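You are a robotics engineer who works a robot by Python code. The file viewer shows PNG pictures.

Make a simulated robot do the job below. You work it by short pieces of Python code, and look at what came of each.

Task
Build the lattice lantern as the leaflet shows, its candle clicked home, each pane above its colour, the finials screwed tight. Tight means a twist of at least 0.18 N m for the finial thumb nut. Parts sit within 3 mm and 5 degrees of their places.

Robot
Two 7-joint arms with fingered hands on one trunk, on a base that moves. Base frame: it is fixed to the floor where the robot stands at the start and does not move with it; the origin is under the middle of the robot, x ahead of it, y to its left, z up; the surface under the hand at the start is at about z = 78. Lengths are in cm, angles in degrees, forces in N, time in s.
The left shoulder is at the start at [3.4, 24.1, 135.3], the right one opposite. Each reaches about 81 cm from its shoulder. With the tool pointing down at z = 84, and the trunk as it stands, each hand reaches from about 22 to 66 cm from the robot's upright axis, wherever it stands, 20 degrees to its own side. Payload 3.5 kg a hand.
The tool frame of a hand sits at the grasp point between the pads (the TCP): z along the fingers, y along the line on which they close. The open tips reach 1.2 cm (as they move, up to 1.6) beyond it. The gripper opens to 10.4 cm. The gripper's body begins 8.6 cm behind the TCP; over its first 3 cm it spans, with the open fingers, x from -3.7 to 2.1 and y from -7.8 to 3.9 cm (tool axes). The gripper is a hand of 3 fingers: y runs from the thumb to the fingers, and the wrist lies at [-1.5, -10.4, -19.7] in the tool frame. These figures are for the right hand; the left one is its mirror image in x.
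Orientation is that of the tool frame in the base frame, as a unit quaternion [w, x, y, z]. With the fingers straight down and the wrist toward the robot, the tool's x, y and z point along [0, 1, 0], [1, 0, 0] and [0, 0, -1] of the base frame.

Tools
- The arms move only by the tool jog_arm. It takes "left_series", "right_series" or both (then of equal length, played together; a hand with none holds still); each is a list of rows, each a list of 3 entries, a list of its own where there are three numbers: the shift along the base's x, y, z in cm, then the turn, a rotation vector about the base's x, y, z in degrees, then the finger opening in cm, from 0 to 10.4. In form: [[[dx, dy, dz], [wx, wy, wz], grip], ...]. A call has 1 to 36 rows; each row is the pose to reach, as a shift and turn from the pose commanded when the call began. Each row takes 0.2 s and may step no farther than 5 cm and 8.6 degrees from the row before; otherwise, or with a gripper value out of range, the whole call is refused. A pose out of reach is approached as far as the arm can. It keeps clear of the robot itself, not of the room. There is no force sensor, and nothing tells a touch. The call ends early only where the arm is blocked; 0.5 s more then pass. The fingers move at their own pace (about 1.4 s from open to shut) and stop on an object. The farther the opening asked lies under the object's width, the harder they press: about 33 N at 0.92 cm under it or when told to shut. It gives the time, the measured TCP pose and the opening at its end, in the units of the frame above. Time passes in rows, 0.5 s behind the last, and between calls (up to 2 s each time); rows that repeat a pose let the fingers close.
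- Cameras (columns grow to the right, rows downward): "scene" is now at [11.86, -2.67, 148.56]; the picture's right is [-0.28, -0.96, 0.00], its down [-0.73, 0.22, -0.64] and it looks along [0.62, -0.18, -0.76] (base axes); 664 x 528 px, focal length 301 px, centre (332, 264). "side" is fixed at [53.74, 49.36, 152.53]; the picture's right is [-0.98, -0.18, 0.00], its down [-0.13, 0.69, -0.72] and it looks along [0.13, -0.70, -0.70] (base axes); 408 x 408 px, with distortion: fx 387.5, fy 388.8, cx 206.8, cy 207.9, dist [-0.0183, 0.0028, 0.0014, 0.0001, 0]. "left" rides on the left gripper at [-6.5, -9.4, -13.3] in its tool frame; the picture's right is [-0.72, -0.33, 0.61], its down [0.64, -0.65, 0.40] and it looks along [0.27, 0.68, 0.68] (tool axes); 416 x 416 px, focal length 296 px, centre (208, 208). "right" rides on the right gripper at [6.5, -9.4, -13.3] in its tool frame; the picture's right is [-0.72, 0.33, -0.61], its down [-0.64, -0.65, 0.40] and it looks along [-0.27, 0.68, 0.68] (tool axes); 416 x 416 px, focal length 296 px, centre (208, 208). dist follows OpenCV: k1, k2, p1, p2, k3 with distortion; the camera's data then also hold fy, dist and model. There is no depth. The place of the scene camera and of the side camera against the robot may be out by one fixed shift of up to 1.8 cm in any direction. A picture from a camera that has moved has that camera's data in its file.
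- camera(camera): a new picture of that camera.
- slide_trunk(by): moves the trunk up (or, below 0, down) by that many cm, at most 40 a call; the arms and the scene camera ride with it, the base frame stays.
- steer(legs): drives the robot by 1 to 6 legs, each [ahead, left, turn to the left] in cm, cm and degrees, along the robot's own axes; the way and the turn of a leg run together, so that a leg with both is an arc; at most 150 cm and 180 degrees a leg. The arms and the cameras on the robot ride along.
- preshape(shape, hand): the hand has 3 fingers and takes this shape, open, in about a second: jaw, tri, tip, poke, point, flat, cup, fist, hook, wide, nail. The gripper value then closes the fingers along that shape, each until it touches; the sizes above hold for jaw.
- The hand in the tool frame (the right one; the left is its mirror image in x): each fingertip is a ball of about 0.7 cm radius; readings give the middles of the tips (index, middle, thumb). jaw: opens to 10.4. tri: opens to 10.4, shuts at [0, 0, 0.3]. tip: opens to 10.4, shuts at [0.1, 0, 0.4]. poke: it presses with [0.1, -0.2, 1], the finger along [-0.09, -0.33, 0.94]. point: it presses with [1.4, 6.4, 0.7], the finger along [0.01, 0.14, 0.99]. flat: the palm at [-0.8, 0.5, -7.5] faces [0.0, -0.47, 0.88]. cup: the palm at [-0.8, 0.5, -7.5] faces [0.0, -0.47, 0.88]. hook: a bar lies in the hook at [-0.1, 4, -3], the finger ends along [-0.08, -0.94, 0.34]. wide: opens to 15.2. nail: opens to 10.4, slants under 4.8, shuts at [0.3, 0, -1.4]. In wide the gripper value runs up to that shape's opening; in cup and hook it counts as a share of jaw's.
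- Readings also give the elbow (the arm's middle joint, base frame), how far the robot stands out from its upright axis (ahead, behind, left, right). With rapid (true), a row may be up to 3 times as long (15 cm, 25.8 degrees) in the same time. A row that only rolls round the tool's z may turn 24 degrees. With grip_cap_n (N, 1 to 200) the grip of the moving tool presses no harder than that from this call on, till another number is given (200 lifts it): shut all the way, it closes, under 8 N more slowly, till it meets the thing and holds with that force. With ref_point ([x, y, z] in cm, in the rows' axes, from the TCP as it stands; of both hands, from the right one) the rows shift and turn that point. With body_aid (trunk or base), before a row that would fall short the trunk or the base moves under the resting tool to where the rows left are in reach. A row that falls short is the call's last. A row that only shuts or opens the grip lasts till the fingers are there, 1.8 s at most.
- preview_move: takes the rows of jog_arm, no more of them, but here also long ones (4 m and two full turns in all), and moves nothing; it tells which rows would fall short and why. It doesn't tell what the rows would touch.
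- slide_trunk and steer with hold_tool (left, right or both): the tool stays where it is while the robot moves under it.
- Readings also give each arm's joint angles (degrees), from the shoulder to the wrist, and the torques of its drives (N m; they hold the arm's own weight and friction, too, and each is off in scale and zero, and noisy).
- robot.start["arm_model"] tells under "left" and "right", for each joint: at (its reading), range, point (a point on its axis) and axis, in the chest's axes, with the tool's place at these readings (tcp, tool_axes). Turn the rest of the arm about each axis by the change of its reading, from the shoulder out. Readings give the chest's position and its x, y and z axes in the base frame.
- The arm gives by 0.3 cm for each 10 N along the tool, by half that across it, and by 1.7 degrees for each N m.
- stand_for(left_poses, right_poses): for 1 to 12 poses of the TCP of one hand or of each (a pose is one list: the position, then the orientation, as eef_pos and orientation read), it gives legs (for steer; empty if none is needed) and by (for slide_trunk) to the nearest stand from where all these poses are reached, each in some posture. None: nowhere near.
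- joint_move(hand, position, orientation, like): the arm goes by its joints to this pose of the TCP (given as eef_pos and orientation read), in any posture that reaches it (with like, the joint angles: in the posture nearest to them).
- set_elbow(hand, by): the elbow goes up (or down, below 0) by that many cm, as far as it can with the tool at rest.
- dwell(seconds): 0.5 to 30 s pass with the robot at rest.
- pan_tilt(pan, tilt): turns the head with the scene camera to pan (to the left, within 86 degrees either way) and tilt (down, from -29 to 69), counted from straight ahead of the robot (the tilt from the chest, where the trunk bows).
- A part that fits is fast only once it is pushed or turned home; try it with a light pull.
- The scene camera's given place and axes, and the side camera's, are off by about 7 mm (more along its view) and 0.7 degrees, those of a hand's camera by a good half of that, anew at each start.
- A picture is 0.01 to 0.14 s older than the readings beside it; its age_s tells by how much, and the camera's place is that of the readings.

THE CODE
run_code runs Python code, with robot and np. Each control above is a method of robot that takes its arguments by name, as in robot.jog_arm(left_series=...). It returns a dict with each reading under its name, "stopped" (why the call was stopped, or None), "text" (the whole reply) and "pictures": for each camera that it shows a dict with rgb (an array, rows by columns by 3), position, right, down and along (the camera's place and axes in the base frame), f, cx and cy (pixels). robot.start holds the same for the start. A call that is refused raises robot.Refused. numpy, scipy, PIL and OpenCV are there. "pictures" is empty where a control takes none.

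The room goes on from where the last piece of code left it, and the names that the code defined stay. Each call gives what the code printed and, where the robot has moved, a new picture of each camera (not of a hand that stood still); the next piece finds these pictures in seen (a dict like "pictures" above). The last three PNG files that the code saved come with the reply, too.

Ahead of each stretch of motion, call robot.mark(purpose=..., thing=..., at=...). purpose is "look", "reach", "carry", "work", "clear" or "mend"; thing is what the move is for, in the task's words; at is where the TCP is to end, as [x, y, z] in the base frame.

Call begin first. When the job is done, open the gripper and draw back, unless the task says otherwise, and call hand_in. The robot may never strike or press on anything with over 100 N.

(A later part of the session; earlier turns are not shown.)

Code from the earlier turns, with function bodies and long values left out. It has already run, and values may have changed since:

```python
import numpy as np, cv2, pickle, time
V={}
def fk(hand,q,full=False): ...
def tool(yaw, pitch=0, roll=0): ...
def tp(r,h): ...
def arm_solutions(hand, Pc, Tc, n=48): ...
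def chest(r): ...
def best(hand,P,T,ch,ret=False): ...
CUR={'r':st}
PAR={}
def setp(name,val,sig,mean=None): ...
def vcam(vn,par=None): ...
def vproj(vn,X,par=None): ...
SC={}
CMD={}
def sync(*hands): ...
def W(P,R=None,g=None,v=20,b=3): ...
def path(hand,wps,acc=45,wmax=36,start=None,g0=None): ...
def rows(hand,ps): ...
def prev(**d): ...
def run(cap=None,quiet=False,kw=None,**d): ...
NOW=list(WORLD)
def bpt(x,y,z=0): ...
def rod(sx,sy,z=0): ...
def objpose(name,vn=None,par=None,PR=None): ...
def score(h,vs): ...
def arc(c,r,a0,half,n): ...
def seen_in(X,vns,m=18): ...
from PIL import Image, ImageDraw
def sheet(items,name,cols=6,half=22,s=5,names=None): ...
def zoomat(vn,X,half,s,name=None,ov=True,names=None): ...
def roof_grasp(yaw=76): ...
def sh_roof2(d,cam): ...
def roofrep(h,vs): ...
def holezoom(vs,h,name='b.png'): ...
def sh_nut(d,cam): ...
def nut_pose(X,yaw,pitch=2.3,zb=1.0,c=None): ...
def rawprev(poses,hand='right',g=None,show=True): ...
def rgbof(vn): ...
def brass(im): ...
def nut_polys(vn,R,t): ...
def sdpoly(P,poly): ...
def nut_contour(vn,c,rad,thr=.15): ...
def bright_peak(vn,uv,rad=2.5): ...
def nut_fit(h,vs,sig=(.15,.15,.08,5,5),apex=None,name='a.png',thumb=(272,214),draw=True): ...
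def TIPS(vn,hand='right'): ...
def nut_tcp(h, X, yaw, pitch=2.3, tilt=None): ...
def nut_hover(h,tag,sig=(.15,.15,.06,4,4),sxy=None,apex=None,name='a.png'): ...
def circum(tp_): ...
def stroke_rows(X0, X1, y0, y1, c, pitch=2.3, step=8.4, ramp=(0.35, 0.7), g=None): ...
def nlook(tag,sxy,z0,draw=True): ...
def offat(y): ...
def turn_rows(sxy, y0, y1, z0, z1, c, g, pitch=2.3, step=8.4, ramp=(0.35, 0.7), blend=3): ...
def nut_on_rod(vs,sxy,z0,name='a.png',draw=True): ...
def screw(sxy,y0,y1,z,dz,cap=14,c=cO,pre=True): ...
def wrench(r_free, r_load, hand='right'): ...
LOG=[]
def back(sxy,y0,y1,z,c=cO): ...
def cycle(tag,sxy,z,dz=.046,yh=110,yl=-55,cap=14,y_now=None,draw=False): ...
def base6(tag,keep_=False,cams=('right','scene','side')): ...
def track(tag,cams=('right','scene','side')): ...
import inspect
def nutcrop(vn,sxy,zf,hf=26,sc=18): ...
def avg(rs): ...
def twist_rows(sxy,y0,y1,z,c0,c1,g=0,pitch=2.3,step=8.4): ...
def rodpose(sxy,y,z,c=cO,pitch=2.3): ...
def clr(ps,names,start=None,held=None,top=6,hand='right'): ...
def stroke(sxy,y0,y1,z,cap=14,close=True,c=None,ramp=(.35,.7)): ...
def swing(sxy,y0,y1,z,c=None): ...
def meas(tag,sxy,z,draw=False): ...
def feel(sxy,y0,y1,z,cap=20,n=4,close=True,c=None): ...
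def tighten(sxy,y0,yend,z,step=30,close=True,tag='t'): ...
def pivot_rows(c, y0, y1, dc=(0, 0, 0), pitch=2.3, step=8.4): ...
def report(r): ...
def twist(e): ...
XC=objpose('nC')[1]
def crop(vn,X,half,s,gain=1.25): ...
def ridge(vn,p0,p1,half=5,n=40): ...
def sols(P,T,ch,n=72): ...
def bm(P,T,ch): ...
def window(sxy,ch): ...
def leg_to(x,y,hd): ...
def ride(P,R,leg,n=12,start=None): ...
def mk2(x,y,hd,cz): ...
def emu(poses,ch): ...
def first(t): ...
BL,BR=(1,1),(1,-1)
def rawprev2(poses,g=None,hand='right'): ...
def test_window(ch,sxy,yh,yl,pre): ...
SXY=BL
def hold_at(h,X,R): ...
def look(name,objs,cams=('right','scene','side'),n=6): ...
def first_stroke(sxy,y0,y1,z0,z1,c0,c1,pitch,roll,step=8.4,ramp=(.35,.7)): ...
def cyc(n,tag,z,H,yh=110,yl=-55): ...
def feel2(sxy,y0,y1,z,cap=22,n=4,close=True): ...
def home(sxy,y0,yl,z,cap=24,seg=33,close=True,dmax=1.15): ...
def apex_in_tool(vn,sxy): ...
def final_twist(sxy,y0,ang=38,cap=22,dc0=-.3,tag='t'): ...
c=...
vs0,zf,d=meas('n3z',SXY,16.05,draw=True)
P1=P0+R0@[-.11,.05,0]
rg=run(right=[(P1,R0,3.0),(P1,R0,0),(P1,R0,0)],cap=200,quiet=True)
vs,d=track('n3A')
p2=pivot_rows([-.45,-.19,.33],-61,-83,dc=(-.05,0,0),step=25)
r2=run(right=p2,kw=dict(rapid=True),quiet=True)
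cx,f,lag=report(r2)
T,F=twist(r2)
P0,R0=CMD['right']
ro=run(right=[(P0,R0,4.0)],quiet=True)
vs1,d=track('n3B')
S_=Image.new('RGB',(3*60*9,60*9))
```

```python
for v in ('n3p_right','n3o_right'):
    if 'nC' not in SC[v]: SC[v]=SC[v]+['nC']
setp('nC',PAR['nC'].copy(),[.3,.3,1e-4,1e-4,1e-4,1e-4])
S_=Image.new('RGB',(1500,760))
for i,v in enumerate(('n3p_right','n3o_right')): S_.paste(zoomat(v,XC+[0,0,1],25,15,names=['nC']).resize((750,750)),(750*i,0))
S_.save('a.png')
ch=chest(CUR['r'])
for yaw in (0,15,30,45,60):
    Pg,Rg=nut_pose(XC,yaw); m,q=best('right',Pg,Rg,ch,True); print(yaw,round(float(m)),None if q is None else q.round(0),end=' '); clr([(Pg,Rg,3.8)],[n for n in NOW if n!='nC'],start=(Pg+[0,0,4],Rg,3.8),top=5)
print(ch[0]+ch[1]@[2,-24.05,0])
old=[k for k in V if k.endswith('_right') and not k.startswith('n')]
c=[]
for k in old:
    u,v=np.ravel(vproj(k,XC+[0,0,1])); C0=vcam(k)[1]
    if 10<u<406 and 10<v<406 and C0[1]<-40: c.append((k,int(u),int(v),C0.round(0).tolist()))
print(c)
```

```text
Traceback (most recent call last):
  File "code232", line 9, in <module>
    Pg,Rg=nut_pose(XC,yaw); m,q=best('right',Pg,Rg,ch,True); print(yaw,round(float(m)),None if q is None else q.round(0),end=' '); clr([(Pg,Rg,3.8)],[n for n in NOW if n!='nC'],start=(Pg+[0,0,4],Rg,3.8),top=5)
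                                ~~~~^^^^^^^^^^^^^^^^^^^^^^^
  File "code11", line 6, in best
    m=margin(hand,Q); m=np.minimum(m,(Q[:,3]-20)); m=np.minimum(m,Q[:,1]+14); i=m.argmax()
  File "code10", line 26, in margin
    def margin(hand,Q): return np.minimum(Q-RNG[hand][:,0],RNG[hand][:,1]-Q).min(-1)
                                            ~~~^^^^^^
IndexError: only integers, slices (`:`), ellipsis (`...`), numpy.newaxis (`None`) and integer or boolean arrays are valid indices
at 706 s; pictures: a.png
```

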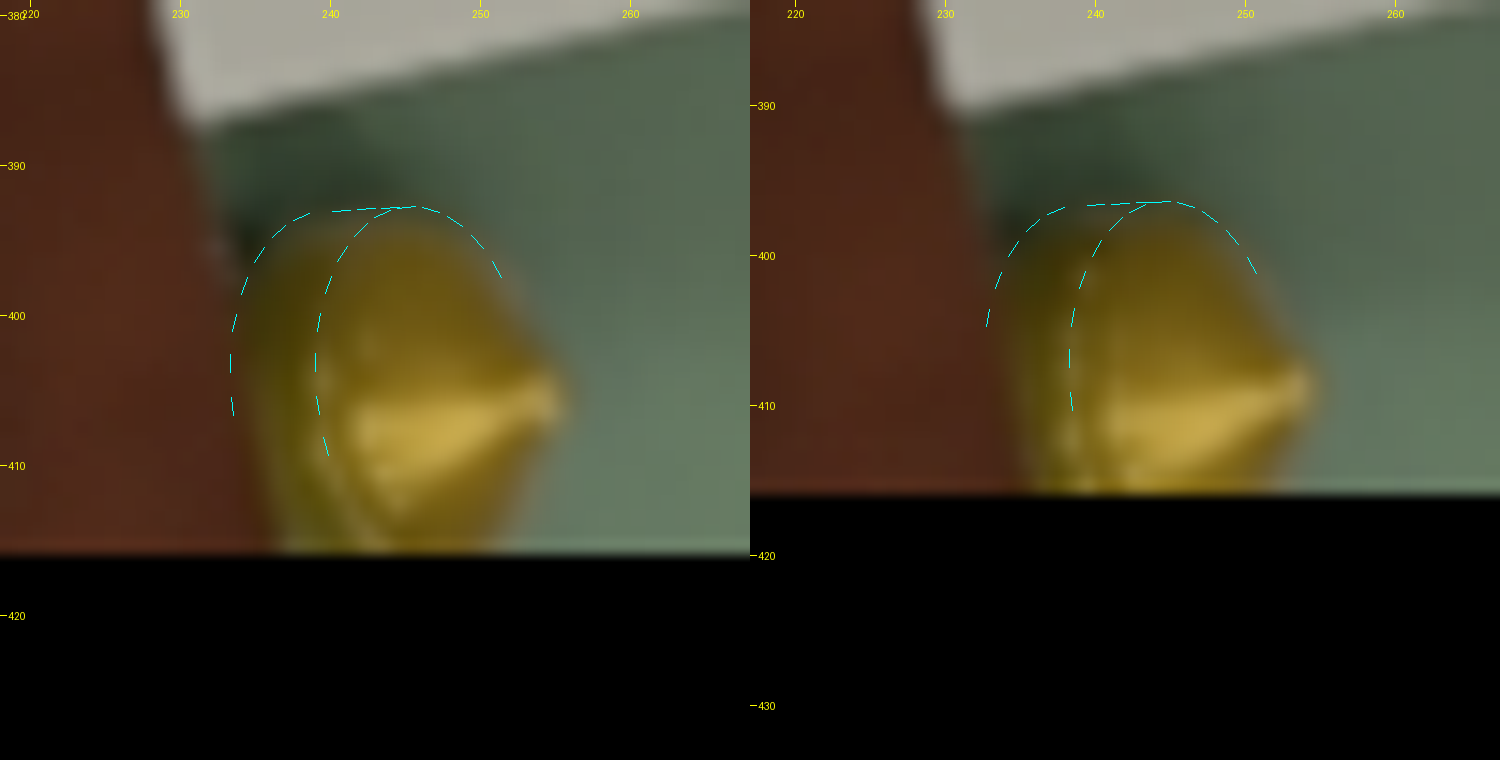

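```python
RNG={hd_:np.array(robot.start['arm_model'][hd_]['range']) for hd_ in ('left','right')}
def sols(P,T,ch,n=72):
    c,C=ch; Q=arm_solutions('right',C.T@(np.array(P)-c),C.T@T,n=n)
    if len(Q)==0: return Q,np.zeros(0)
    Q=Q[(Q[:,5]<0)&(Q[:,1]<140)&(Q[:,1]>-90)]; R_=RNG['right']
    m=np.minimum(Q-R_[:,0],R_[:,1]-Q).min(1); m=np.minimum(m,Q[:,3]-22); return Q,m
ch=chest(CUR['r']); Sh=ch[0]+ch[1]@[2,-24.05,0]; print('shoulder',Sh)
for yaw in (0,15,30,45,60):
    Pg,Rg=nut_pose(XC,yaw); Wr=Pg+Rg@[-1.5,-10.4,-19.7]; print(yaw,round(float(bm(Pg,Rg,ch))),'wrist',Wr.round(1),end=' '); clr([(Pg,Rg,3.8)],[n for n in NOW if n!='nC'],start=(Pg+[0,0,4],Rg,3.8),top=5)
old=[k for k in V if k.endswith('_right')]
c=[]
for k in old:
    u,v=np.ravel(vproj(k,XC+[0,0,1])); C0=vcam(k)[1]
    if 10<u<406 and 10<v<406 and C0[1]<-42 and not k.startswith('n2'): c.append((k,int(u),int(v),C0.round(0).tolist()))
print(c); print([rod(sx,sy)[:2].round(1) for sx,sy in (BL,BR,(-1,-1),(-1,1))], bpt(7.77,-7.77,16),bpt(-7.77,-7.77,16))
```

```text
shoulder [ 27.65 -40.79 121.04]
0 56 wrist [ 68.5 -55.   98.6] clear: [('table', (-0.14, 'thumb', 1)), ('RF', (2.34, 'cam', 1)), ('leaflet', (2.58, 'palm', 1)), ('Q_BR', (3.74, 'wrist', 1)), ('PB', (4.13, 'cam', 1))]
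15 51 wrist [ 69.2 -57.8  98.6] clear: [('table', (-0.14, 'thumb', 1)), ('RF', (2.64, 'cam', 1)), ('leaflet', (3.23, 'palm', 1)), ('Q_BR', (3.4, 'cam', 1)), ('base', (4.28, 'cam', 1))]
30 42 wrist [ 70.6 -60.4  98.6] clear: [('table', (-0.14, 'thumb', 1)), ('leaflet', (3.6, 'palm', 1)), ('RF', (3.93, 'cam', 1)), ('Q_BR', (4.87, 'cam', 1)), ('base', (6.12, 'cam', 1))]
45 30 wrist [ 72.6 -62.5  98.6] clear: [('table', (-0.14, 'thumb', 1)), ('leaflet', (3.69, 'palm', 1)), ('books', (6.77, 'thumb', 1)), ('RF', (6.83, 'cam', 1)), ('Q_BR', (7.93, 'cam', 1))]
60 10 wrist [ 75.1 -64.   98.6] clear: [('table', (-0.14, 'thumb', 1)), ('leaflet', (3.5, 'palm', 1)), ('books', (6.29, 'thumb', 1)), ('RF', (10.22, 'cam', 1)), ('Q_BR', (11.23, 'cam', 1))]
[]
[array([ 67. , -36.9]), array([ 61.4, -47.1]), array([ 51.2, -41.5]), array([ 56.8, -31.3])] [ 62.18 -49.74  97.11] [ 48.55 -42.27  97.11]
at 706 s; pictures: none, as the robot has not moved
```

```python
P0,R0=CMD['right']; Pg,Rg=nut_pose(XC,38,c=np.array([-.2,-.1,.38])); rt=np.array([-.284,-.959,0])
wps=[W(P0+[0,0,5],R0,3.8,v=10,b=2),W([68.5,-47,105],tool(-35,2.3),3.8,v=20,b=3),W([75,-57,100],tool(15,2.3),3.8,v=20,b=4),W(Pg+rt*1.8+[0,0,9],Rg,3.8,v=20,b=3),W(Pg+[0,0,3.3],Rg,3.8,v=8)]
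ps=path('right',wps); print(len(ps)); clr(ps[2:],NOW,start=ps[1]); clr(ps[:3],['ND'],top=2); t=prev(right=ps+[(Pg,Rg,3.8)])
def elbows(P,R,ch,n=24):
    Sh=ch[0]+ch[1]@[2,-24.05,0]; Wr=P+R@[-1.5,-10.4,-19.7]; d=np.linalg.norm(Wr-Sh); a_,b_=30.3,28.0; x=(a_*a_-b_*b_+d*d)/(2*d); rr=np.sqrt(max(a_*a_-x*x,0)); u=(Wr-Sh)/d; e1=np.array([0,0,1.])-u*u[2]; e1/=np.linalg.norm(e1); e2=np.cross(u,e1)
    return Sh,Wr,[(a,Sh+u*x+rr*(np.cos(np.radians(a))*e1+np.sin(np.radians(a))*e2)) for a in range(0,181,45)]
def lantern_gap(A_,B_):
    Rb,tb=objpose('base'); pts=np.array([Rb.T@(A_+(B_-A_)*f-tb) for f in np.linspace(0,1,30)]); q=np.abs(pts-[0,0,8])-[7.9,7.9,11.2]; return np.linalg.norm(np.maximum(q,0),axis=1).min()
Sh,Wr,Es=elbows(Pg,Rg,ch)
for a,E_ in Es: print(a,E_.round(0),'gap to the arm axis %.1f %.1f'%(lantern_gap(Sh,E_),lantern_gap(E_,Wr)))
```

```text
24
clear: [('nC', (1.76, 'thumb', 22)), ('ND', (1.86, 'thumb', 1)), ('leaflet', (2.52, 'palm', 19)), ('table', (3.21, 'thumb', 22)), ('base', (3.62, 'thumb', 1)), ('RF', (4.38, 'thumb', 1))]
clear: [('ND', (0.48, 'thumb', 1)), ('leaflet', (11.19, 'fing', 1))]
25 rows: right hand would fall short: row 21, 22, 23, 24, 25 (row 21: joint 1, 5 at its end (1 is at the shoulder); short by 0.8 cm and 0.0 degrees; another posture of the arm reaches the last pose; with body_aid the robot looks for a place from which the rows are in reach)
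right fingertips at the last pose, as now bent (base frame): [[81.4, -51.4, 79.0], [82.4, -52.9, 79.0], [77.3, -55.4, 78.8]]
0 [ 55. -54. 120.] gap to the arm axis 20.6 11.2
45 [ 50. -60. 117.] gap to the arm axis 22.0 12.3
90 [ 46. -62. 109.] gap to the arm axis 20.0 12.0
135 [ 44. -58. 102.] gap to the arm axis 15.1 10.2
180 [ 46. -50.  99.] gap to the arm axis 7.4 6.6
at 706 s; pictures: scene, side
```

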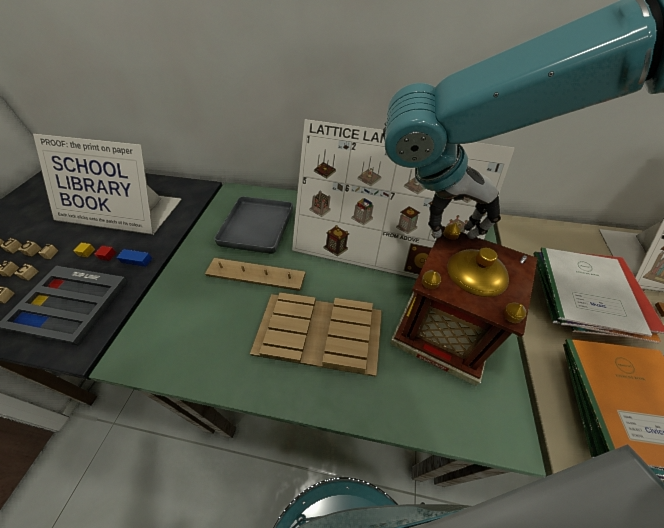

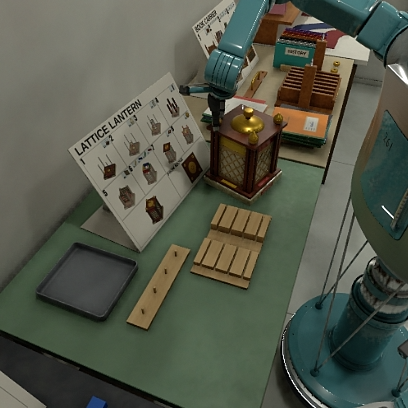

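```python
def mkpath(yaw,y1,y2,z2=100):
    Pg,Rg=nut_pose(XC,yaw,c=np.array([-.2,-.1,.38]))
    wps=[W(P0+[0,0,5],R0,3.8,v=10,b=2),W([68.5,-47,105],tool(y1,2.3),3.8,v=20,b=3),W([75,-57.5,z2],tool(y2,2.3),3.8,v=20,b=4),W(Pg+rt*1.8+[0,0,9],Rg,3.8,v=20,b=3),W(Pg+[0,0,3.3],Rg,3.8,v=8)]
    return path('right',wps),Pg,Rg
for yaw in (10,18,25,32):
    for y1,y2 in ((-35,10),(-60,-20),(-10,25)):
        ps,Pg,Rg=mkpath(yaw,y1,y2); sel=ps[::2]+[ps[-1]]
        after=[(Pg,Rg),(Pg+rt*1.8+[0,0,9],Rg),(np.array([72,-58,101.]),tool((yaw+110)/2,2.3))]+[rodpose(BR,y,16.3) for y in (110,30,-55,30,110)]
        print(yaw,y1,y2,len(ps),len(sel),rawprev2([p[:2] for p in sel]+after).split('\n')[0][:170])
```

```text
10 -35 10 23 13 right hand would fall short: row 12, 13, 14 (row 12: joint 1 at its end (1 is at the shoulder); short by 0.7 cm and 0.0 degrees; another posture of the arm reaches the la
10 -60 -20 20 11 right hand would fall short: row 11, 12 (row 11: joint 1 at its end (1 is at the shoulder); short by 0.7 cm and 0.0 degrees; another posture of the arm reaches the last p
10 -10 25 25 14 right hand would fall short: row 13, 14, 15 (row 13: joint 1 at its end (1 is at the shoulder); short by 0.7 cm and 0.0 degrees; another posture of the arm reaches the la
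18 -35 10 23 13 right hand would fall short: row 12, 13, 14 (row 12: joint 1 at its end (1 is at the shoulder); short by 1.6 cm and 0.0 degrees; another posture of the arm reaches the la
18 -60 -20 21 12 right hand would fall short: row 11, 12, 13 (row 11: joint 1 at its end (1 is at the shoulder); short by 1.6 cm and 0.0 degrees; another posture of the arm reaches the la
18 -10 25 25 14 right hand would fall short: row 13, 14, 15 (row 13: joint 1 at its end (1 is at the shoulder); short by 1.6 cm and 0.0 degrees; another posture of the arm reaches the la
25 -35 10 23 13 right hand would fall short: row 12, 13, 14, 15 (row 12: joint 1, 5 at its end (1 is at the shoulder); short by 2.8 cm and 0.0 degrees; another posture of the arm reaches
25 -60 -20 22 12 right hand would fall short: row 11, 12, 13, 14 (row 11: joint 1, 5 at its end (1 is at the shoulder); short by 1.5 cm and 0.0 degrees; another posture of the arm reaches
25 -10 25 25 14 right hand would fall short: row 13, 14, 15, 16 (row 13: joint 1, 5 at its end (1 is at the shoulder); short by 2.7 cm and 0.0 degrees; another posture of the arm reaches
32 -35 10 23 13 right hand would fall short: row 11, 12, 13, 14, 15 (row 11: joint 1, 5 at its end (1 is at the shoulder); short by 1.2 cm and 0.0 degrees; another posture of the arm rea
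32 -60 -20 23 13 right hand would fall short: row 11, 12, 13, 14, 15 (row 11: joint 1, 5 at its end (1 is at the shoulder); short by 1.3 cm and 0.0 degrees; another posture of the arm rea
32 -10 25 25 14 right hand would fall short: row 12, 13, 14, 15, 16 (row 12: joint 1, 5 at its end (1 is at the shoulder); short by 1.2 cm and 0.0 degrees; another posture of the arm rea
at 706 s; pictures: scene, side
```

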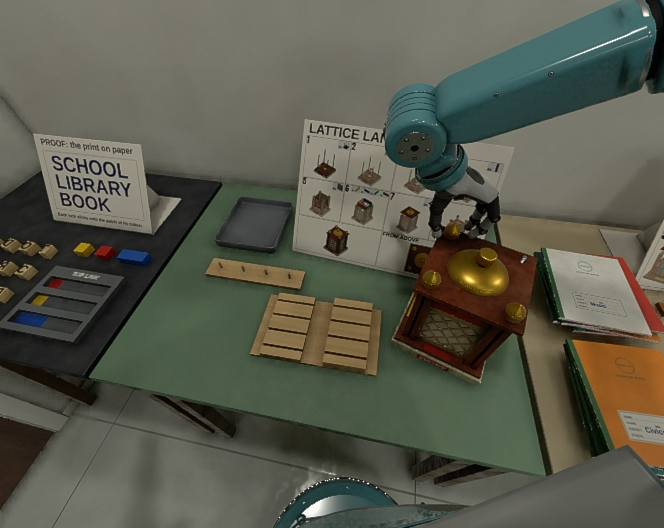

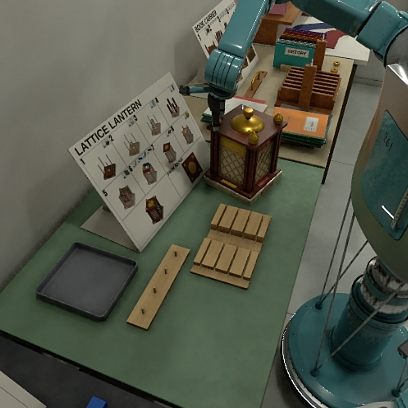

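```python
import inspect
print(RNG['right'])
r=CUR['r']; ch=(np.array(r['chest position']),np.array(r['chest axes']).T)
P0,R0=CMD['right']
def fam(P,R,ch=ch,n=36):
    c,C=ch; Q=arm_solutions('right',C.T@(np.array(P)-c),C.T@R,n=n); R_=RNG['right']
    o=[]
    for q in Q:
        m=np.minimum(q-R_[:,0],R_[:,1]-q).min()
        if m>-8 and q[5]<0: o.append((q,m))
    return o
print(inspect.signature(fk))
for yaw in (-20,10,40):
    Pg,Rg=nut_pose(XC,yaw,c=np.array([-.2,-.1,.38])); print('yaw',yaw,Pg)
    for q,m in fam(Pg,Rg): print('  ',q.round(0),round(m,1))
```

```text
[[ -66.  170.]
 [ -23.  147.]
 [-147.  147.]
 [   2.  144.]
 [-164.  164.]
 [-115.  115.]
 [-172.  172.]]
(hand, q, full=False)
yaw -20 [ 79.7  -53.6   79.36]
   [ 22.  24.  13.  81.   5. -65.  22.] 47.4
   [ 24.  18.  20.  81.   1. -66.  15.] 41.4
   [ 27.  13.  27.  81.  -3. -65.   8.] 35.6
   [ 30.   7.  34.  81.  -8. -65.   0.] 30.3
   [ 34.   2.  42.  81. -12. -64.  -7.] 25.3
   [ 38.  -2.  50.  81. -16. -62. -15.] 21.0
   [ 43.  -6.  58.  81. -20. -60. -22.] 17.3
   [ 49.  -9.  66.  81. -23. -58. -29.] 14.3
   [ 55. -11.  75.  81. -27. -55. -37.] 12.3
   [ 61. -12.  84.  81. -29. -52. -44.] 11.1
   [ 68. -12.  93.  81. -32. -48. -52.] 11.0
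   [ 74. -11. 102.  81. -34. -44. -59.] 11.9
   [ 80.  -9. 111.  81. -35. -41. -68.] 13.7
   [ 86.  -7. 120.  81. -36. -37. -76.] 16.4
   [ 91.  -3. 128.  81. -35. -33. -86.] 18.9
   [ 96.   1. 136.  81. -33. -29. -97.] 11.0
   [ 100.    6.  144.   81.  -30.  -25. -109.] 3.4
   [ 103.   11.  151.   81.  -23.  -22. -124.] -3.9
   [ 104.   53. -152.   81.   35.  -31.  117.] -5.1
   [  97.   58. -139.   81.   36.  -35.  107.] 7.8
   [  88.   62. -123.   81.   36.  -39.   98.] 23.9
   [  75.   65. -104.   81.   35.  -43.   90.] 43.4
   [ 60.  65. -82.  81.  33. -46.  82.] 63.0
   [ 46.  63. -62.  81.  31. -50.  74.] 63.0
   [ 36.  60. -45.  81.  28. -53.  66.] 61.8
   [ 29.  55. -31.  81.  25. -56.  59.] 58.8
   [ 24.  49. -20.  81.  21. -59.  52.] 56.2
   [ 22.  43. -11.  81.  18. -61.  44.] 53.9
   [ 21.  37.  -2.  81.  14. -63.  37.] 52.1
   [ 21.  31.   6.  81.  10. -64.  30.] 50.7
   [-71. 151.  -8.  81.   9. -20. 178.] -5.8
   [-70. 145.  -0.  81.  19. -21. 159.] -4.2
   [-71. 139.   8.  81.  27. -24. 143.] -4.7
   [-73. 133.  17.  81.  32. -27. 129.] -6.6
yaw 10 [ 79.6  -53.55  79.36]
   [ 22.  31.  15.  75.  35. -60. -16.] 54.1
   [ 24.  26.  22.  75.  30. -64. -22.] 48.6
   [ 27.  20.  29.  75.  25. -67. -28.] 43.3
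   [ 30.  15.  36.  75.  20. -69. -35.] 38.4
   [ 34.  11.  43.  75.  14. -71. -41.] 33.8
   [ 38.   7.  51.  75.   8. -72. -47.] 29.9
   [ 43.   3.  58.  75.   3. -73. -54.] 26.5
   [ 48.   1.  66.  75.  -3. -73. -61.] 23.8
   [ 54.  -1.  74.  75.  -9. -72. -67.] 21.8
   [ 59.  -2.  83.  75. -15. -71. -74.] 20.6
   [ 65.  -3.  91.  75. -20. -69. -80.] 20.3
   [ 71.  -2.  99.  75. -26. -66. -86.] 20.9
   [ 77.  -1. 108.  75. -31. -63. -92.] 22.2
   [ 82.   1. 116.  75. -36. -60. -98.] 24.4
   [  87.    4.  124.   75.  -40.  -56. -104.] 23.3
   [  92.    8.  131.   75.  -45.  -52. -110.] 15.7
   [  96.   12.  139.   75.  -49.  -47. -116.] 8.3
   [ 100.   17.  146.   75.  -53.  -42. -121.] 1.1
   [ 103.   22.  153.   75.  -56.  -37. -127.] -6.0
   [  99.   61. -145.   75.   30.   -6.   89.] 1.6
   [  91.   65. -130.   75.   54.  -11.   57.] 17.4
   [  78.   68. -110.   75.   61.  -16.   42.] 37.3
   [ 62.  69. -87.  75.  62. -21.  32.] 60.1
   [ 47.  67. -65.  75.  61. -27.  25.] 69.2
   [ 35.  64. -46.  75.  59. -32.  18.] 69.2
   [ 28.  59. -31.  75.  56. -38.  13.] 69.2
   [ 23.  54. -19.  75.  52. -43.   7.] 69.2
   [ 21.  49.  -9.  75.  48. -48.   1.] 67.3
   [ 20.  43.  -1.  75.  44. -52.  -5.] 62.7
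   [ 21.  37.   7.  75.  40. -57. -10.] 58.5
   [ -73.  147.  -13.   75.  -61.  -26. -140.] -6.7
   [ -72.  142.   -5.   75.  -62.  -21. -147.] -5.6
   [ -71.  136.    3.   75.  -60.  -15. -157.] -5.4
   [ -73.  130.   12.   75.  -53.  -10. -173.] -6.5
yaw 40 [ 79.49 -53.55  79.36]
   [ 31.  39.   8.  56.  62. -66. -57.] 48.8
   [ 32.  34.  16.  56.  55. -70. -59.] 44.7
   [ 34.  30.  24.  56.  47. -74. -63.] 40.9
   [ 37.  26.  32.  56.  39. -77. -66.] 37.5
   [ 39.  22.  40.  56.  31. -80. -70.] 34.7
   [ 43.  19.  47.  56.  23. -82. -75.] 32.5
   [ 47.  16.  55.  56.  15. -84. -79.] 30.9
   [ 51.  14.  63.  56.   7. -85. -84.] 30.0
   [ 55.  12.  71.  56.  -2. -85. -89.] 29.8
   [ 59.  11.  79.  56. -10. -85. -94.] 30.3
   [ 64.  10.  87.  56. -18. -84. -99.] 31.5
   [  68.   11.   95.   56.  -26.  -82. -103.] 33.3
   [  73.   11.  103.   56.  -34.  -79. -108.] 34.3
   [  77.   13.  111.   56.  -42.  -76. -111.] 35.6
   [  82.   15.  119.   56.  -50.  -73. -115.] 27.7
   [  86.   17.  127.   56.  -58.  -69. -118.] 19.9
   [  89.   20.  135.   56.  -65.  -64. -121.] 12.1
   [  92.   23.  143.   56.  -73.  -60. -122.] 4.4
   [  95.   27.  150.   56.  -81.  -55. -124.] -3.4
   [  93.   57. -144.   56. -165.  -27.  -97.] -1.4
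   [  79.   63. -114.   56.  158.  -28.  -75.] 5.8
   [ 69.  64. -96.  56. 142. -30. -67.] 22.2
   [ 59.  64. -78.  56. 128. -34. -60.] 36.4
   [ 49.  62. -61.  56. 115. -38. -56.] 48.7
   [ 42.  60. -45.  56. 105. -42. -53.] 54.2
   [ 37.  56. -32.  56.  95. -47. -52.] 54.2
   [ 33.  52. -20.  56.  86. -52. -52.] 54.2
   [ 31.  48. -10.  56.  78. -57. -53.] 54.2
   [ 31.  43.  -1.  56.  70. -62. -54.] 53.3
at 706 s; pictures: none, as the robot has not moved
```

```python
for e in LOG[-45:]:
    if 'right_joint angles' in e:
        P,R=tp(e,'right'); print(e['time'],P.round(1),'yaw %.0f'%np.degrees(np.arctan2(R[1,1],R[0,1])),np.round(e['right_joint angles']),e['right_elbow'],e['chest position'])
def fam2(P,R,ch,n=72):
    c,C=ch; Q=arm_solutions('right',C.T@(np.array(P)-c),C.T@R,n=n); R_=RNG['right']
    if len(Q)==0: return None,None
    m=np.minimum(Q-R_[:,0],R_[:,1]-Q).min(1); a=(Q[:,5]<0)&(Q[:,1]>90); b=(Q[:,5]<0)&(Q[:,1]<=90)
    return [(Q[s][m[s].argmax()].round(0),m[s].max().round(1)) if s.any() else None for s in (a,b)]
for dz in (0,-4,-8,-12):
    for yaw in (-20,10,40):
        Pg,Rg=nut_pose(XC,yaw,c=np.array([-.2,-.1,.38])); print(dz,yaw,fam2(Pg,Rg,(ch[0]+[0,0,dz],ch[1]))[0])
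for y in (110,70,30,-10,-55):
    print(y,fam2(*rodpose(BR,y,16.4),ch))
```

```text
556.0 [ 76.   13.4 103.4] yaw 100 [-20. 139.  -4. 110.  11.  34.  87.] [66.03, -14.08, 139.99] [26.66, 10.71, 121.59]
558.3 [ 65.4 -35.8 103.6] yaw 76 [-19. 139.  -4. 110.  11.  34.  87.] [45.19, -56.5, 140.19] [19.0, -18.23, 121.44]
560.7 [ 64.5 -35.7 100.3] yaw 112 [-39. 136.  16.  93.  -9.  60.  77.] [50.63, -55.56, 134.39] [19.0, -18.22, 121.44]
562.0 [ 64.5 -35.8  99.2] yaw 112 [-41. 136.  16.  93.  -9.  59.  76.] [51.03, -55.24, 134.18] [19.0, -18.23, 121.44]
566.7 [ 65.  -35.5  98.8] yaw -55 [-49. 141.  42. 126.  74. -87. 155.] [53.14, -51.33, 133.21] [18.85, -18.36, 121.64]
572.8 [ 64.6 -35.5  98.9] yaw 110 [-54. 117.  45.  97. 143. -60. -85.] [48.86, -61.63, 127.06] [18.95, -18.33, 121.57]
579.2 [ 64.9 -35.8  99. ] yaw -55 [-51. 142.  44. 123.  78. -90. 150.] [54.03, -50.96, 133.08] [18.97, -18.33, 121.55]
585.1 [ 64.6 -35.4  98.8] yaw 110 [-54. 117.  45.  97. 144. -60. -85.] [48.89, -61.67, 127.29] [18.93, -18.4, 121.56]
591.4 [ 64.9 -35.8  98.8] yaw -55 [-50. 142.  44. 123.  78. -90. 150.] [53.75, -51.11, 132.66] [18.97, -18.35, 121.59]
597.5 [ 64.6 -35.4  98.8] yaw 110 [-54. 117.  44.  97. 144. -60. -85.] [48.76, -61.7, 127.27] [18.97, -18.35, 121.58]
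603.9 [ 65.  -35.7  98.7] yaw -55 [-50. 142.  44. 123.  78. -90. 150.] [53.83, -50.85, 133.03] [19.01, -18.35, 121.56]
609.8 [ 64.6 -35.5  98.6] yaw 110 [-54. 117.  44.  97. 143. -60. -85.] [49.11, -61.76, 127.14] [18.98, -18.31, 121.52]
616.0 [ 65.  -35.8  98.7] yaw -55 [-51. 142.  44. 123.  78. -90. 150.] [53.52, -50.67, 132.94] [19.02, -18.3, 121.5]
621.9 [ 64.5 -35.6  98.6] yaw 110 [-53. 117.  44.  98. 143. -60. -85.] [48.89, -61.8, 126.83] [18.88, -18.29, 121.37]
628.4 [ 65.2 -35.8  98.6] yaw -55 [-52. 142.  45. 123.  77. -91. 150.] [53.81, -51.33, 132.65] [18.98, -18.39, 121.58]
634.3 [ 64.5 -35.5  98.6] yaw 110 [-54. 117.  44.  98. 143. -60. -85.] [49.1, -61.3, 126.94] [18.92, -18.34, 121.31]
640.5 [ 65.1 -35.8  98.6] yaw -55 [-51. 142.  44. 123.  78. -90. 150.] [53.56, -51.1, 132.82] [19.07, -18.19, 121.38]
646.4 [ 64.5 -35.5  98.6] yaw 110 [-54. 117.  44.  97. 143. -60. -85.] [48.9, -61.47, 126.83] [18.85, -18.36, 121.55]
652.8 [ 65.2 -35.9  98.5] yaw -55 [-51. 142.  44. 123.  77. -90. 150.] [53.83, -50.89, 132.59] [18.82, -18.36, 121.53]
658.9 [ 64.5 -35.5  98.5] yaw 110 [-54. 117.  44.  98. 143. -59. -85.] [49.05, -61.78, 127.12] [18.98, -18.4, 121.41]
661.5 [ 64.7 -35.4  98.5] yaw 69 [-33. 110.  23. 117. 116. -30. -30.] [44.35, -65.45, 128.54] [18.88, -18.3, 121.76]
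663.1 [ 64.8 -35.3  98.4] yaw 28 [-30. 112.  20. 133.  50. -41.  68.] [44.14, -64.75, 129.83] [18.91, -18.27, 121.75]
664.9 [ 65.1 -35.2  98.5] yaw -14 [-44. 128.  36. 136.  51. -73. 119.] [50.1, -58.17, 131.87] [18.97, -18.24, 121.62]
666.8 [ 65.1 -35.6  98.5] yaw -55 [-52. 142.  44. 123.  77. -90. 150.] [53.87, -50.73, 132.6] [19.01, -18.24, 121.62]
672.9 [ 64.6 -35.5  98.5] yaw 110 [-53. 118.  43.  98. 144. -59. -86.] [48.78, -61.4, 127.28] [18.88, -18.33, 121.65]
675.7 [ 64.6 -35.4  98.5] yaw 77 [-38. 110.  28. 113. 126. -36. -46.] [45.05, -64.73, 128.04] [18.84, -18.32, 121.66]
677.2 [ 64.8 -35.4  98.5] yaw 44 [-22. 146.  -9. 128. 130.  12.  -8.] [46.49, -53.2, 141.65] [18.97, -18.29, 121.54]
677.9 [ 64.9 -35.4  98.4] yaw 35 [-22. 147.  -8. 131. 164.  16. -32.] [46.13, -52.89, 141.92] [19.0, -18.28, 121.49]
678.4 [ 65.2 -35.5  98.4] yaw 35 [-22. 147.  -8. 131. 164.  16. -32.] [46.13, -52.89, 141.92] [19.13, -18.3, 121.43]
679.8 [ 64.9 -35.7  98.5] yaw 34 [-22. 147.  -8. 131. 164.  16. -31.] [46.18, -52.97, 141.7] [19.08, -18.33, 121.43]
682.7 [ 64.4 -35.5  98.5] yaw 112 [-51. 120.  39.  96. 148. -60. -90.] [49.76, -60.86, 128.07] [19.06, -18.49, 121.5]
684.2 [ 64.4 -35.5  98.5] yaw 112 [-51. 120.  39.  96. 148. -60. -90.] [49.76, -60.86, 128.07] [19.06, -18.47, 121.5]
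685.7 [ 64.6 -35.2  98.6] yaw 70 [-27. 116.  13. 117. 132. -25. -43.] [44.69, -63.66, 131.36] [18.99, -18.2, 121.34]
686.6 [ 64.6 -35.3  98.6] yaw 70 [-26. 116.  13. 117. 131. -25. -43.] [44.83, -63.73, 131.32] [19.03, -18.35, 121.17]
687.7 [ 64.8 -35.4  98.6] yaw 70 [-26. 116.  13. 117. 131. -25. -43.] [44.83, -63.73, 131.32] [19.09, -18.36, 121.27]
688.2 [ 64.8 -35.4  98.6] yaw 70 [-26. 116.  13. 117. 131. -25. -43.] [44.83, -63.73, 131.32] [19.08, -18.37, 121.27]
691.3 [ 66.4 -36.4  98.6] yaw 135 [ -60.  129.   46.   80.  150.  -79. -111.] [52.73, -56.4, 127.39] [19.09, -18.38, 121.28]
692.9 [ 66.3 -36.4  98.6] yaw 135 [ -60.  129.   46.   80.  150.  -79. -110.] [52.73, -56.4, 127.39] [19.07, -18.37, 121.28]
694.4 [ 66.1 -36.3  98.6] yaw 97 [-47. 116.  36.  99. 145. -52. -79.] [47.74, -62.83, 127.79] [19.08, -18.41, 121.31]
695.3 [ 66.  -35.8  98.7] yaw 81 [-38. 113.  28. 108. 137. -38. -58.] [45.91, -63.66, 128.41] [18.93, -18.29, 121.26]
700.9 [ 67.2 -36.6  98.6] yaw -28 [-49. 130.  41. 129.  57. -80. 126.] [51.38, -56.63, 131.25] [18.92, -18.26, 121.76]
702.5 [ 67.2 -36.7  98.5] yaw -28 [-49. 129.  41. 129.  57. -80. 126.] [51.11, -57.03, 131.53] [18.94, -18.28, 121.76]
703.8 [ 67.3 -36.8  98.6] yaw -61 [-55. 140.  47. 117.  77. -92. 149.] [54.22, -51.41, 131.61] [18.97, -18.22, 121.76]
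704.5 [ 67.5 -36.9  98.6] yaw -83 [-58. 144.  50. 106.  90. -98. 161.] [55.17, -49.38, 130.37] [19.09, -18.3, 121.29]
706.0 [ 67.2 -37.   98.7] yaw -83 [-58. 144.  49. 106.  91. -99. 161.] [55.27, -49.0, 130.54] [19.0, -18.26, 121.28]
0 -20 (array([-70., 145.,  -0.,  81.,  19., -21., 159.]), np.float64(-4.2))
0 10 (array([ -71.,  139.,   -1.,   75.,  -62.,  -18., -152.]), np.float64(-5.4))
0 40 (array([ -80.,  138.,   -1.,   56., -114.,  -38., -121.]), np.float64(-13.8))
-4 -20 (array([-61., 142.,   0.,  87.,  28., -22., 145.]), np.float64(4.6))
-4 10 (array([ -62.,  132.,    2.,   81.,  -56.,  -10., -166.]), np.float64(4.4))
-4 40 (array([ -69.,  135.,   -2.,   64., -123.,  -35., -117.]), np.float64(-3.3))
-8 -20 (array([-53., 131.,   8.,  91.,  44., -28., 117.]), np.float64(12.5))
-8 10 (array([-52., 126.,   4.,  86.,   2.,  -4., 128.]), np.float64(13.9))
-8 40 (array([ -59.,  130.,    1.,   69., -141.,  -30., -106.]), np.float64(6.6))
-12 -20 (array([-46., 125.,  12.,  95.,  53., -35., 101.]), np.float64(19.7))
-12 10 (array([-43., 123.,   3.,  89.,  77.,  -7.,  51.]), np.float64(23.5))
-12 40 (array([ -50.,  130.,   -4.,   73., -147.,  -31., -100.]), np.float64(15.9))
110 [(array([-27., 100.,  22.,  99., 137., -74., -92.]), np.float64(27.3)), (array([ 107.,   86., -106.,   99.,  129.,  -79.,  -87.]), np.float64(34.7))]
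70 [(array([ 25., 108., -38., 116., 136., -40., -62.]), np.float64(28.1)), (array([-34.,  75.,  44., 116., 106., -66., -42.]), np.float64(28.1))]
30 [(array([  3., 133., -35., 134., -19.,  -6., 133.]), np.float64(10.3)), (array([ 120.,  -12.,  115.,  134.,  -64.,  -88., -137.]), np.float64(10.3))]
-10 [(array([-10., 144., -21., 144.,  24., -38., 139.]), np.float64(0.1)), (array([  40.,  -17.,   45.,  144.,  -23., -115.,  -40.]), np.float64(0.1))]
-55 [(array([-24., 137.,   8., 137.,  70., -72., 149.]), np.float64(6.7)), (array([ 129.,   71., -133.,  137.,   60., -103.,  134.]), np.float64(6.7))]
at 706 s; pictures: none, as the robot has not moved
```

```python
for e in LOG[-125:-45]:
    if 'right_joint angles' in e:
        P,R=tp(e,'right'); print(e['time'],P.round(1),'yaw %.0f'%np.degrees(np.arctan2(R[1,1],R[0,1])),np.round(e['right_joint angles']),e['robot x, y, heading'],e['chest position'][2])
```

```text
332.9 [ 54.2 -32.1  98.5] yaw -55 [-37. 107.  12. 129.  44. -78. 126.] [10.99, 8.26, 8.3] 127.62
337.8 [ 53.8 -31.8  98.6] yaw 110 [-48. 120.   7.  76. -16.  72.  49.] [11.0, 8.26, 8.3] 127.29
339.5 [ 53.8 -31.8  98.6] yaw 110 [-48. 120.   8.  76. -16.  72.  49.] [11.0, 8.26, 8.3] 127.29
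344.3 [ 54.5 -31.9  98.5] yaw -55 [-36. 107.  12. 128.  45. -79. 126.] [11.0, 8.26, 8.3] 127.31
345.6 [ 54.5 -32.   98.5] yaw -55 [-36. 107.  12. 128.  45. -78. 126.] [11.0, 8.26, 8.3] 127.31
350.5 [ 53.9 -31.9  98.6] yaw 110 [-49. 119.   8.  76. -16.  73.  49.] [11.0, 8.26, 8.3] 127.46
352.0 [ 53.8 -31.8  98.6] yaw 110 [-49. 119.   8.  76. -16.  73.  49.] [11.0, 8.26, 8.3] 127.46
356.7 [ 54.4 -31.8  98.6] yaw -55 [-37. 107.  13. 129.  44. -79. 126.] [11.0, 8.26, 8.3] 127.44
358.2 [ 54.4 -31.9  98.4] yaw -55 [-36. 107.  12. 129.  44. -79. 126.] [11.0, 8.26, 8.3] 127.31
362.8 [ 53.8 -31.9  98.7] yaw 110 [-48. 119.   8.  76. -17.  73.  49.] [11.0, 8.26, 8.3] 127.26
364.3 [ 53.8 -31.9  98.6] yaw 110 [-48. 119.   8.  77. -17.  72.  49.] [11.0, 8.26, 8.3] 127.26
369.2 [ 54.6 -31.9  98.6] yaw -55 [-37. 107.  14. 128.  45. -79. 126.] [11.0, 8.27, 8.3] 127.36
370.6 [ 54.6 -31.9  98.5] yaw -55 [-37. 107.  14. 128.  45. -79. 126.] [11.0, 8.26, 8.3] 127.37
375.5 [ 53.8 -31.8  98.7] yaw 110 [-48. 120.   7.  76. -15.  73.  48.] [11.0, 8.26, 8.3] 127.24
377.0 [ 53.8 -31.8  98.7] yaw 110 [-48. 120.   7.  76. -15.  73.  48.] [11.0, 8.26, 8.3] 127.24
381.9 [ 54.8 -31.8  98.6] yaw -55 [-37. 107.  14. 129.  44. -79. 126.] [10.99, 8.26, 8.3] 127.29
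383.6 [ 54.5 -32.   98.4] yaw -55 [-37. 107.  14. 129.  45. -79. 126.] [11.0, 8.26, 8.3] 127.29
385.9 [ 54.  -32.1  98.5] yaw 5 [  2. 116. -40. 124.  16. -18.  96.] [11.0, 8.26, 8.3] 127.53
387.6 [ 53.8 -31.8  98.4] yaw 5 [  2. 115. -40. 124.  16. -18.  96.] [11.0, 8.27, 8.3] 127.53
388.9 [ 54.1 -31.7  98.5] yaw -15 [  0. 113. -34. 130.  25. -40. 104.] [11.0, 8.27, 8.3] 127.3
389.4 [ 54.1 -31.7  98.5] yaw -15 [  0. 113. -34. 130.  25. -40. 104.] [11.0, 8.26, 8.3] 127.31
389.9 [ 54.1 -31.8  98.5] yaw -15 [  0. 113. -34. 130.  25. -40. 104.] [11.0, 8.26, 8.3] 127.3
391.2 [ 54.  -31.9  98.5] yaw -15 [  0. 113. -34. 130.  25. -40. 104.] [11.0, 8.26, 8.3] 127.32
391.7 [ 54.  -31.9  98.5] yaw -15 [  0. 113. -34. 130.  25. -40. 104.] [11.0, 8.26, 8.3] 127.32
393.2 [ 53.8 -31.9  98.4] yaw -15 [  0. 113. -34. 130.  25. -40. 104.] [10.99, 8.27, 8.3] 127.31
394.6 [ 54.2 -31.7  98.4] yaw -47 [ -5.  82.  -8. 131.  34. -89. 100.] [11.01, 8.26, 8.3] 127.37
396.4 [ 53.8 -32.   98.6] yaw -48 [ -5.  82.  -8. 131.  34. -89. 101.] [11.0, 8.26, 8.3] 127.34
396.9 [ 53.8 -32.   98.6] yaw -48 [ -5.  82.  -8. 131.  34. -89. 101.] [11.0, 8.26, 8.3] 127.34
401.6 [ 42.2 -46.3  79.4] yaw 62 [ -14.   52.   24.   54.   99.  -80. -110.] [11.0, 8.26, 8.3] 127.41
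403.5 [ 42.3 -46.3  79.4] yaw 62 [ -14.   52.   24.   54.   99.  -80. -110.] [11.0, 8.26, 8.3] 127.41
406.2 [ 50.  -43.4 100.2] yaw 112 [ -52.  105.   22.   58.  146.  -94. -137.] [11.0, 8.26, 8.3] 127.37
407.0 [ 49.9 -43.1  99.7] yaw 112 [ -52.  105.   22.   59.  146.  -92. -137.] [11.0, 8.26, 8.3] 127.37
408.0 [ 50.1 -43.2  98.9] yaw 112 [ -55.  106.   23.   58.  148.  -92. -138.] [11.0, 8.26, 8.3] 127.37
412.8 [ 50.3 -43.1  98.9] yaw -55 [-33.  58.  38. 125.  28. -89.  73.] [11.0, 8.26, 8.3] 127.41
414.2 [ 50.3 -43.1  98.9] yaw -55 [-33.  58.  38. 125.  28. -89.  72.] [11.0, 8.26, 8.3] 127.41
419.1 [ 49.8 -42.9  98.9] yaw 110 [ -52.  106.   17.   60.  150.  -90. -138.] [11.0, 8.26, 8.3] 127.39
425.7 [ 50.5 -43.2  98.9] yaw -55 [-30.  56.  37. 124.  27. -90.  70.] [11.0, 8.26, 8.3] 127.24
431.6 [ 49.8 -43.   98.9] yaw 110 [ -49.  106.   14.   60.  151.  -90. -138.] [11.0, 8.26, 8.3] 127.19
437.4 [ 50.4 -43.2  98.9] yaw -55 [-30.  55.  37. 125.  27. -90.  70.] [11.0, 8.26, 8.3] 127.37
443.5 [ 49.9 -43.   98.8] yaw 110 [ -53.  106.   18.   59.  150.  -90. -138.] [11.0, 8.26, 8.3] 127.56
449.9 [ 50.6 -43.2  98.7] yaw -55 [-30.  55.  37. 125.  27. -90.  70.] [11.0, 8.26, 8.3] 127.29
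456.3 [ 49.7 -42.9  98.6] yaw 110 [ -50.  106.   16.   60.  150.  -90. -138.] [11.0, 8.26, 8.3] 127.25
462.9 [ 50.7 -43.2  98.6] yaw -55 [-30.  55.  37. 124.  27. -89.  70.] [11.0, 8.26, 8.3] 127.51
468.8 [ 49.6 -43.1  98.6] yaw 110 [ -50.  106.   14.   60.  151.  -90. -138.] [11.0, 8.26, 8.3] 127.09
475.0 [ 50.5 -43.2  98.7] yaw -55 [-30.  54.  37. 125.  27. -89.  69.] [11.0, 8.26, 8.3] 127.46
480.9 [ 50.  -43.1  98.6] yaw 110 [ -54.  107.   17.   59.  152.  -89. -139.] [11.0, 8.26, 8.3] 127.53
486.2 [ 50.4 -43.2  98.6] yaw -55 [-32.  56.  37. 125.  27. -89.  71.] [11.0, 8.26, 8.3] 127.32
492.3 [ 49.8 -43.   98.5] yaw 110 [ -50.  107.   14.   60.  152.  -89. -139.] [11.0, 8.26, 8.3] 127.03
498.6 [ 50.5 -43.3  98.6] yaw -55 [-31.  56.  37. 124.  27. -89.  71.] [11.0, 8.26, 8.3] 127.37
504.7 [ 49.9 -43.   98.4] yaw 110 [ -54.  106.   18.   59.  151.  -89. -139.] [11.0, 8.26, 8.3] 127.51
507.8 [ 50.2 -42.9  98.4] yaw 69 [-30.  74.  35.  76. 117. -83. -88.] [11.0, 8.26, 8.3] 127.48
509.4 [ 50.3 -43.1  98.5] yaw 27 [-43.  58.  54.  99.  95. -64. -41.] [11.0, 8.26, 8.3] 127.32
511.0 [ 50.5 -43.1  98.4] yaw -14 [-45.  52.  52. 118.  54. -60.  21.] [11.0, 8.26, 8.3] 127.56
512.6 [ 50.3 -43.3  98.5] yaw -55 [-31.  56.  37. 124.  27. -89.  71.] [11.0, 8.27, 8.3] 127.45
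516.9 [ 50.  -43.1  98.5] yaw 30 [-41.  58.  53.  97.  96. -66. -45.] [10.99, 8.26, 8.3] 127.45
518.5 [ 50.2 -43.2  98.4] yaw 30 [-41.  58.  53.  97.  96. -66. -45.] [11.0, 8.26, 8.3] 127.4
519.6 [ 50.2 -43.2  98.4] yaw 0 [-46.  53.  55. 112.  69. -58.  -2.] [11.0, 8.26, 8.3] 127.43
520.7 [ 50.2 -43.3  98.4] yaw -30 [-40.  51.  48. 122.  40. -70.  41.] [10.99, 8.27, 8.3] 127.4
521.7 [ 50.  -43.2  98.4] yaw -55 [-31.  55.  37. 124.  27. -89.  69.] [10.99, 8.27, 8.3] 127.56
523.2 [ 50.5 -43.2  98.5] yaw -55 [-30.  55.  36. 124.  27. -89.  70.] [11.0, 8.26, 8.3] 127.51
525.7 [ 50.3 -43.   98.7] yaw 5 [-47.  54.  55. 110.  74. -56.  -8.] [11.0, 8.26, 8.3] 127.55
527.5 [ 50.5 -42.9  98.6] yaw 5 [-46.  54.  55. 110.  74. -56.  -8.] [11.0, 8.27, 8.3] 127.55
528.8 [ 50.7 -42.8  98.6] yaw -28 [-42.  52.  48. 122.  42. -68.  41.] [11.0, 8.26, 8.3] 127.25
530.3 [ 50.5 -43.   98.5] yaw -28 [-42.  52.  49. 122.  42. -68.  40.] [11.0, 8.26, 8.3] 127.42
532.8 [ 50.4 -43.4  98.5] yaw -28 [-42.  52.  49. 121.  42. -68.  40.] [11.0, 8.26, 8.3] 127.42
534.1 [ 50.7 -43.5  98.3] yaw -61 [-29.  58.  33. 123.  26. -93.  77.] [11.0, 8.27, 8.3] 127.44
534.8 [ 50.3 -43.8  98.4] yaw -61 [-30.  58.  34. 123.  26. -93.  77.] [11.0, 8.26, 8.3] 127.45
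536.3 [ 50.3 -43.5  98.5] yaw -61 [-29.  58.  34. 123.  26. -93.  77.] [11.0, 8.26, 8.3] 127.44
538.6 [ 63.9 -32.2 106.9] yaw -61 [-38. 122.  26. 108.  68. -77. 116.] [11.0, 8.26, 8.3] 127.26
540.6 [ 89.6   1.4 107.1] yaw -29 [-38. 122.  26. 108.  67. -77. 116.] [22.76, 8.18, 39.8] 127.29
542.7 [89.5  1.5 94.2] yaw -29 [-24. 117.  20. 117.  65. -80. 118.] [22.78, 8.18, 39.8] 114.42
544.8 [101.1  -3.9  82.5] yaw -62 [-63. 131.  29.  69.  80. -68. 128.] [22.79, 8.18, 39.8] 114.41
546.9 [101.5  -4.   79.4] yaw -62 [-68. 135.  24.  64.  86. -61. 129.] [22.79, 8.18, 39.8] 114.48
548.4 [101.5  -4.   79.4] yaw -62 [-68. 135.  24.  64.  86. -61. 129.] [22.79, 8.18, 39.8] 114.47
549.4 [101.5  -3.9  81.5] yaw -62 [-66. 144.   9.  63. 100. -53. 127.] [22.79, 8.18, 39.8] 116.19
554.8 [76.2 13.5 98.2] yaw 100 [-14. 137.  -5. 113.   8.  33.  88.] [22.79, 8.18, 39.8] 116.31
at 706 s; pictures: none, as the robot has not moved
```

```python
ims=[Image.fromarray(robot.camera(camera=c)['pictures'][c]['rgb']) for c in ('scene','side')]
ims[0].resize((1328,1056),Image.BICUBIC).save('a.png'); ims[1].resize((1020,1020),Image.BICUBIC).save('b.png')
```

```text
at 706 s; pictures: a.png, b.png
```

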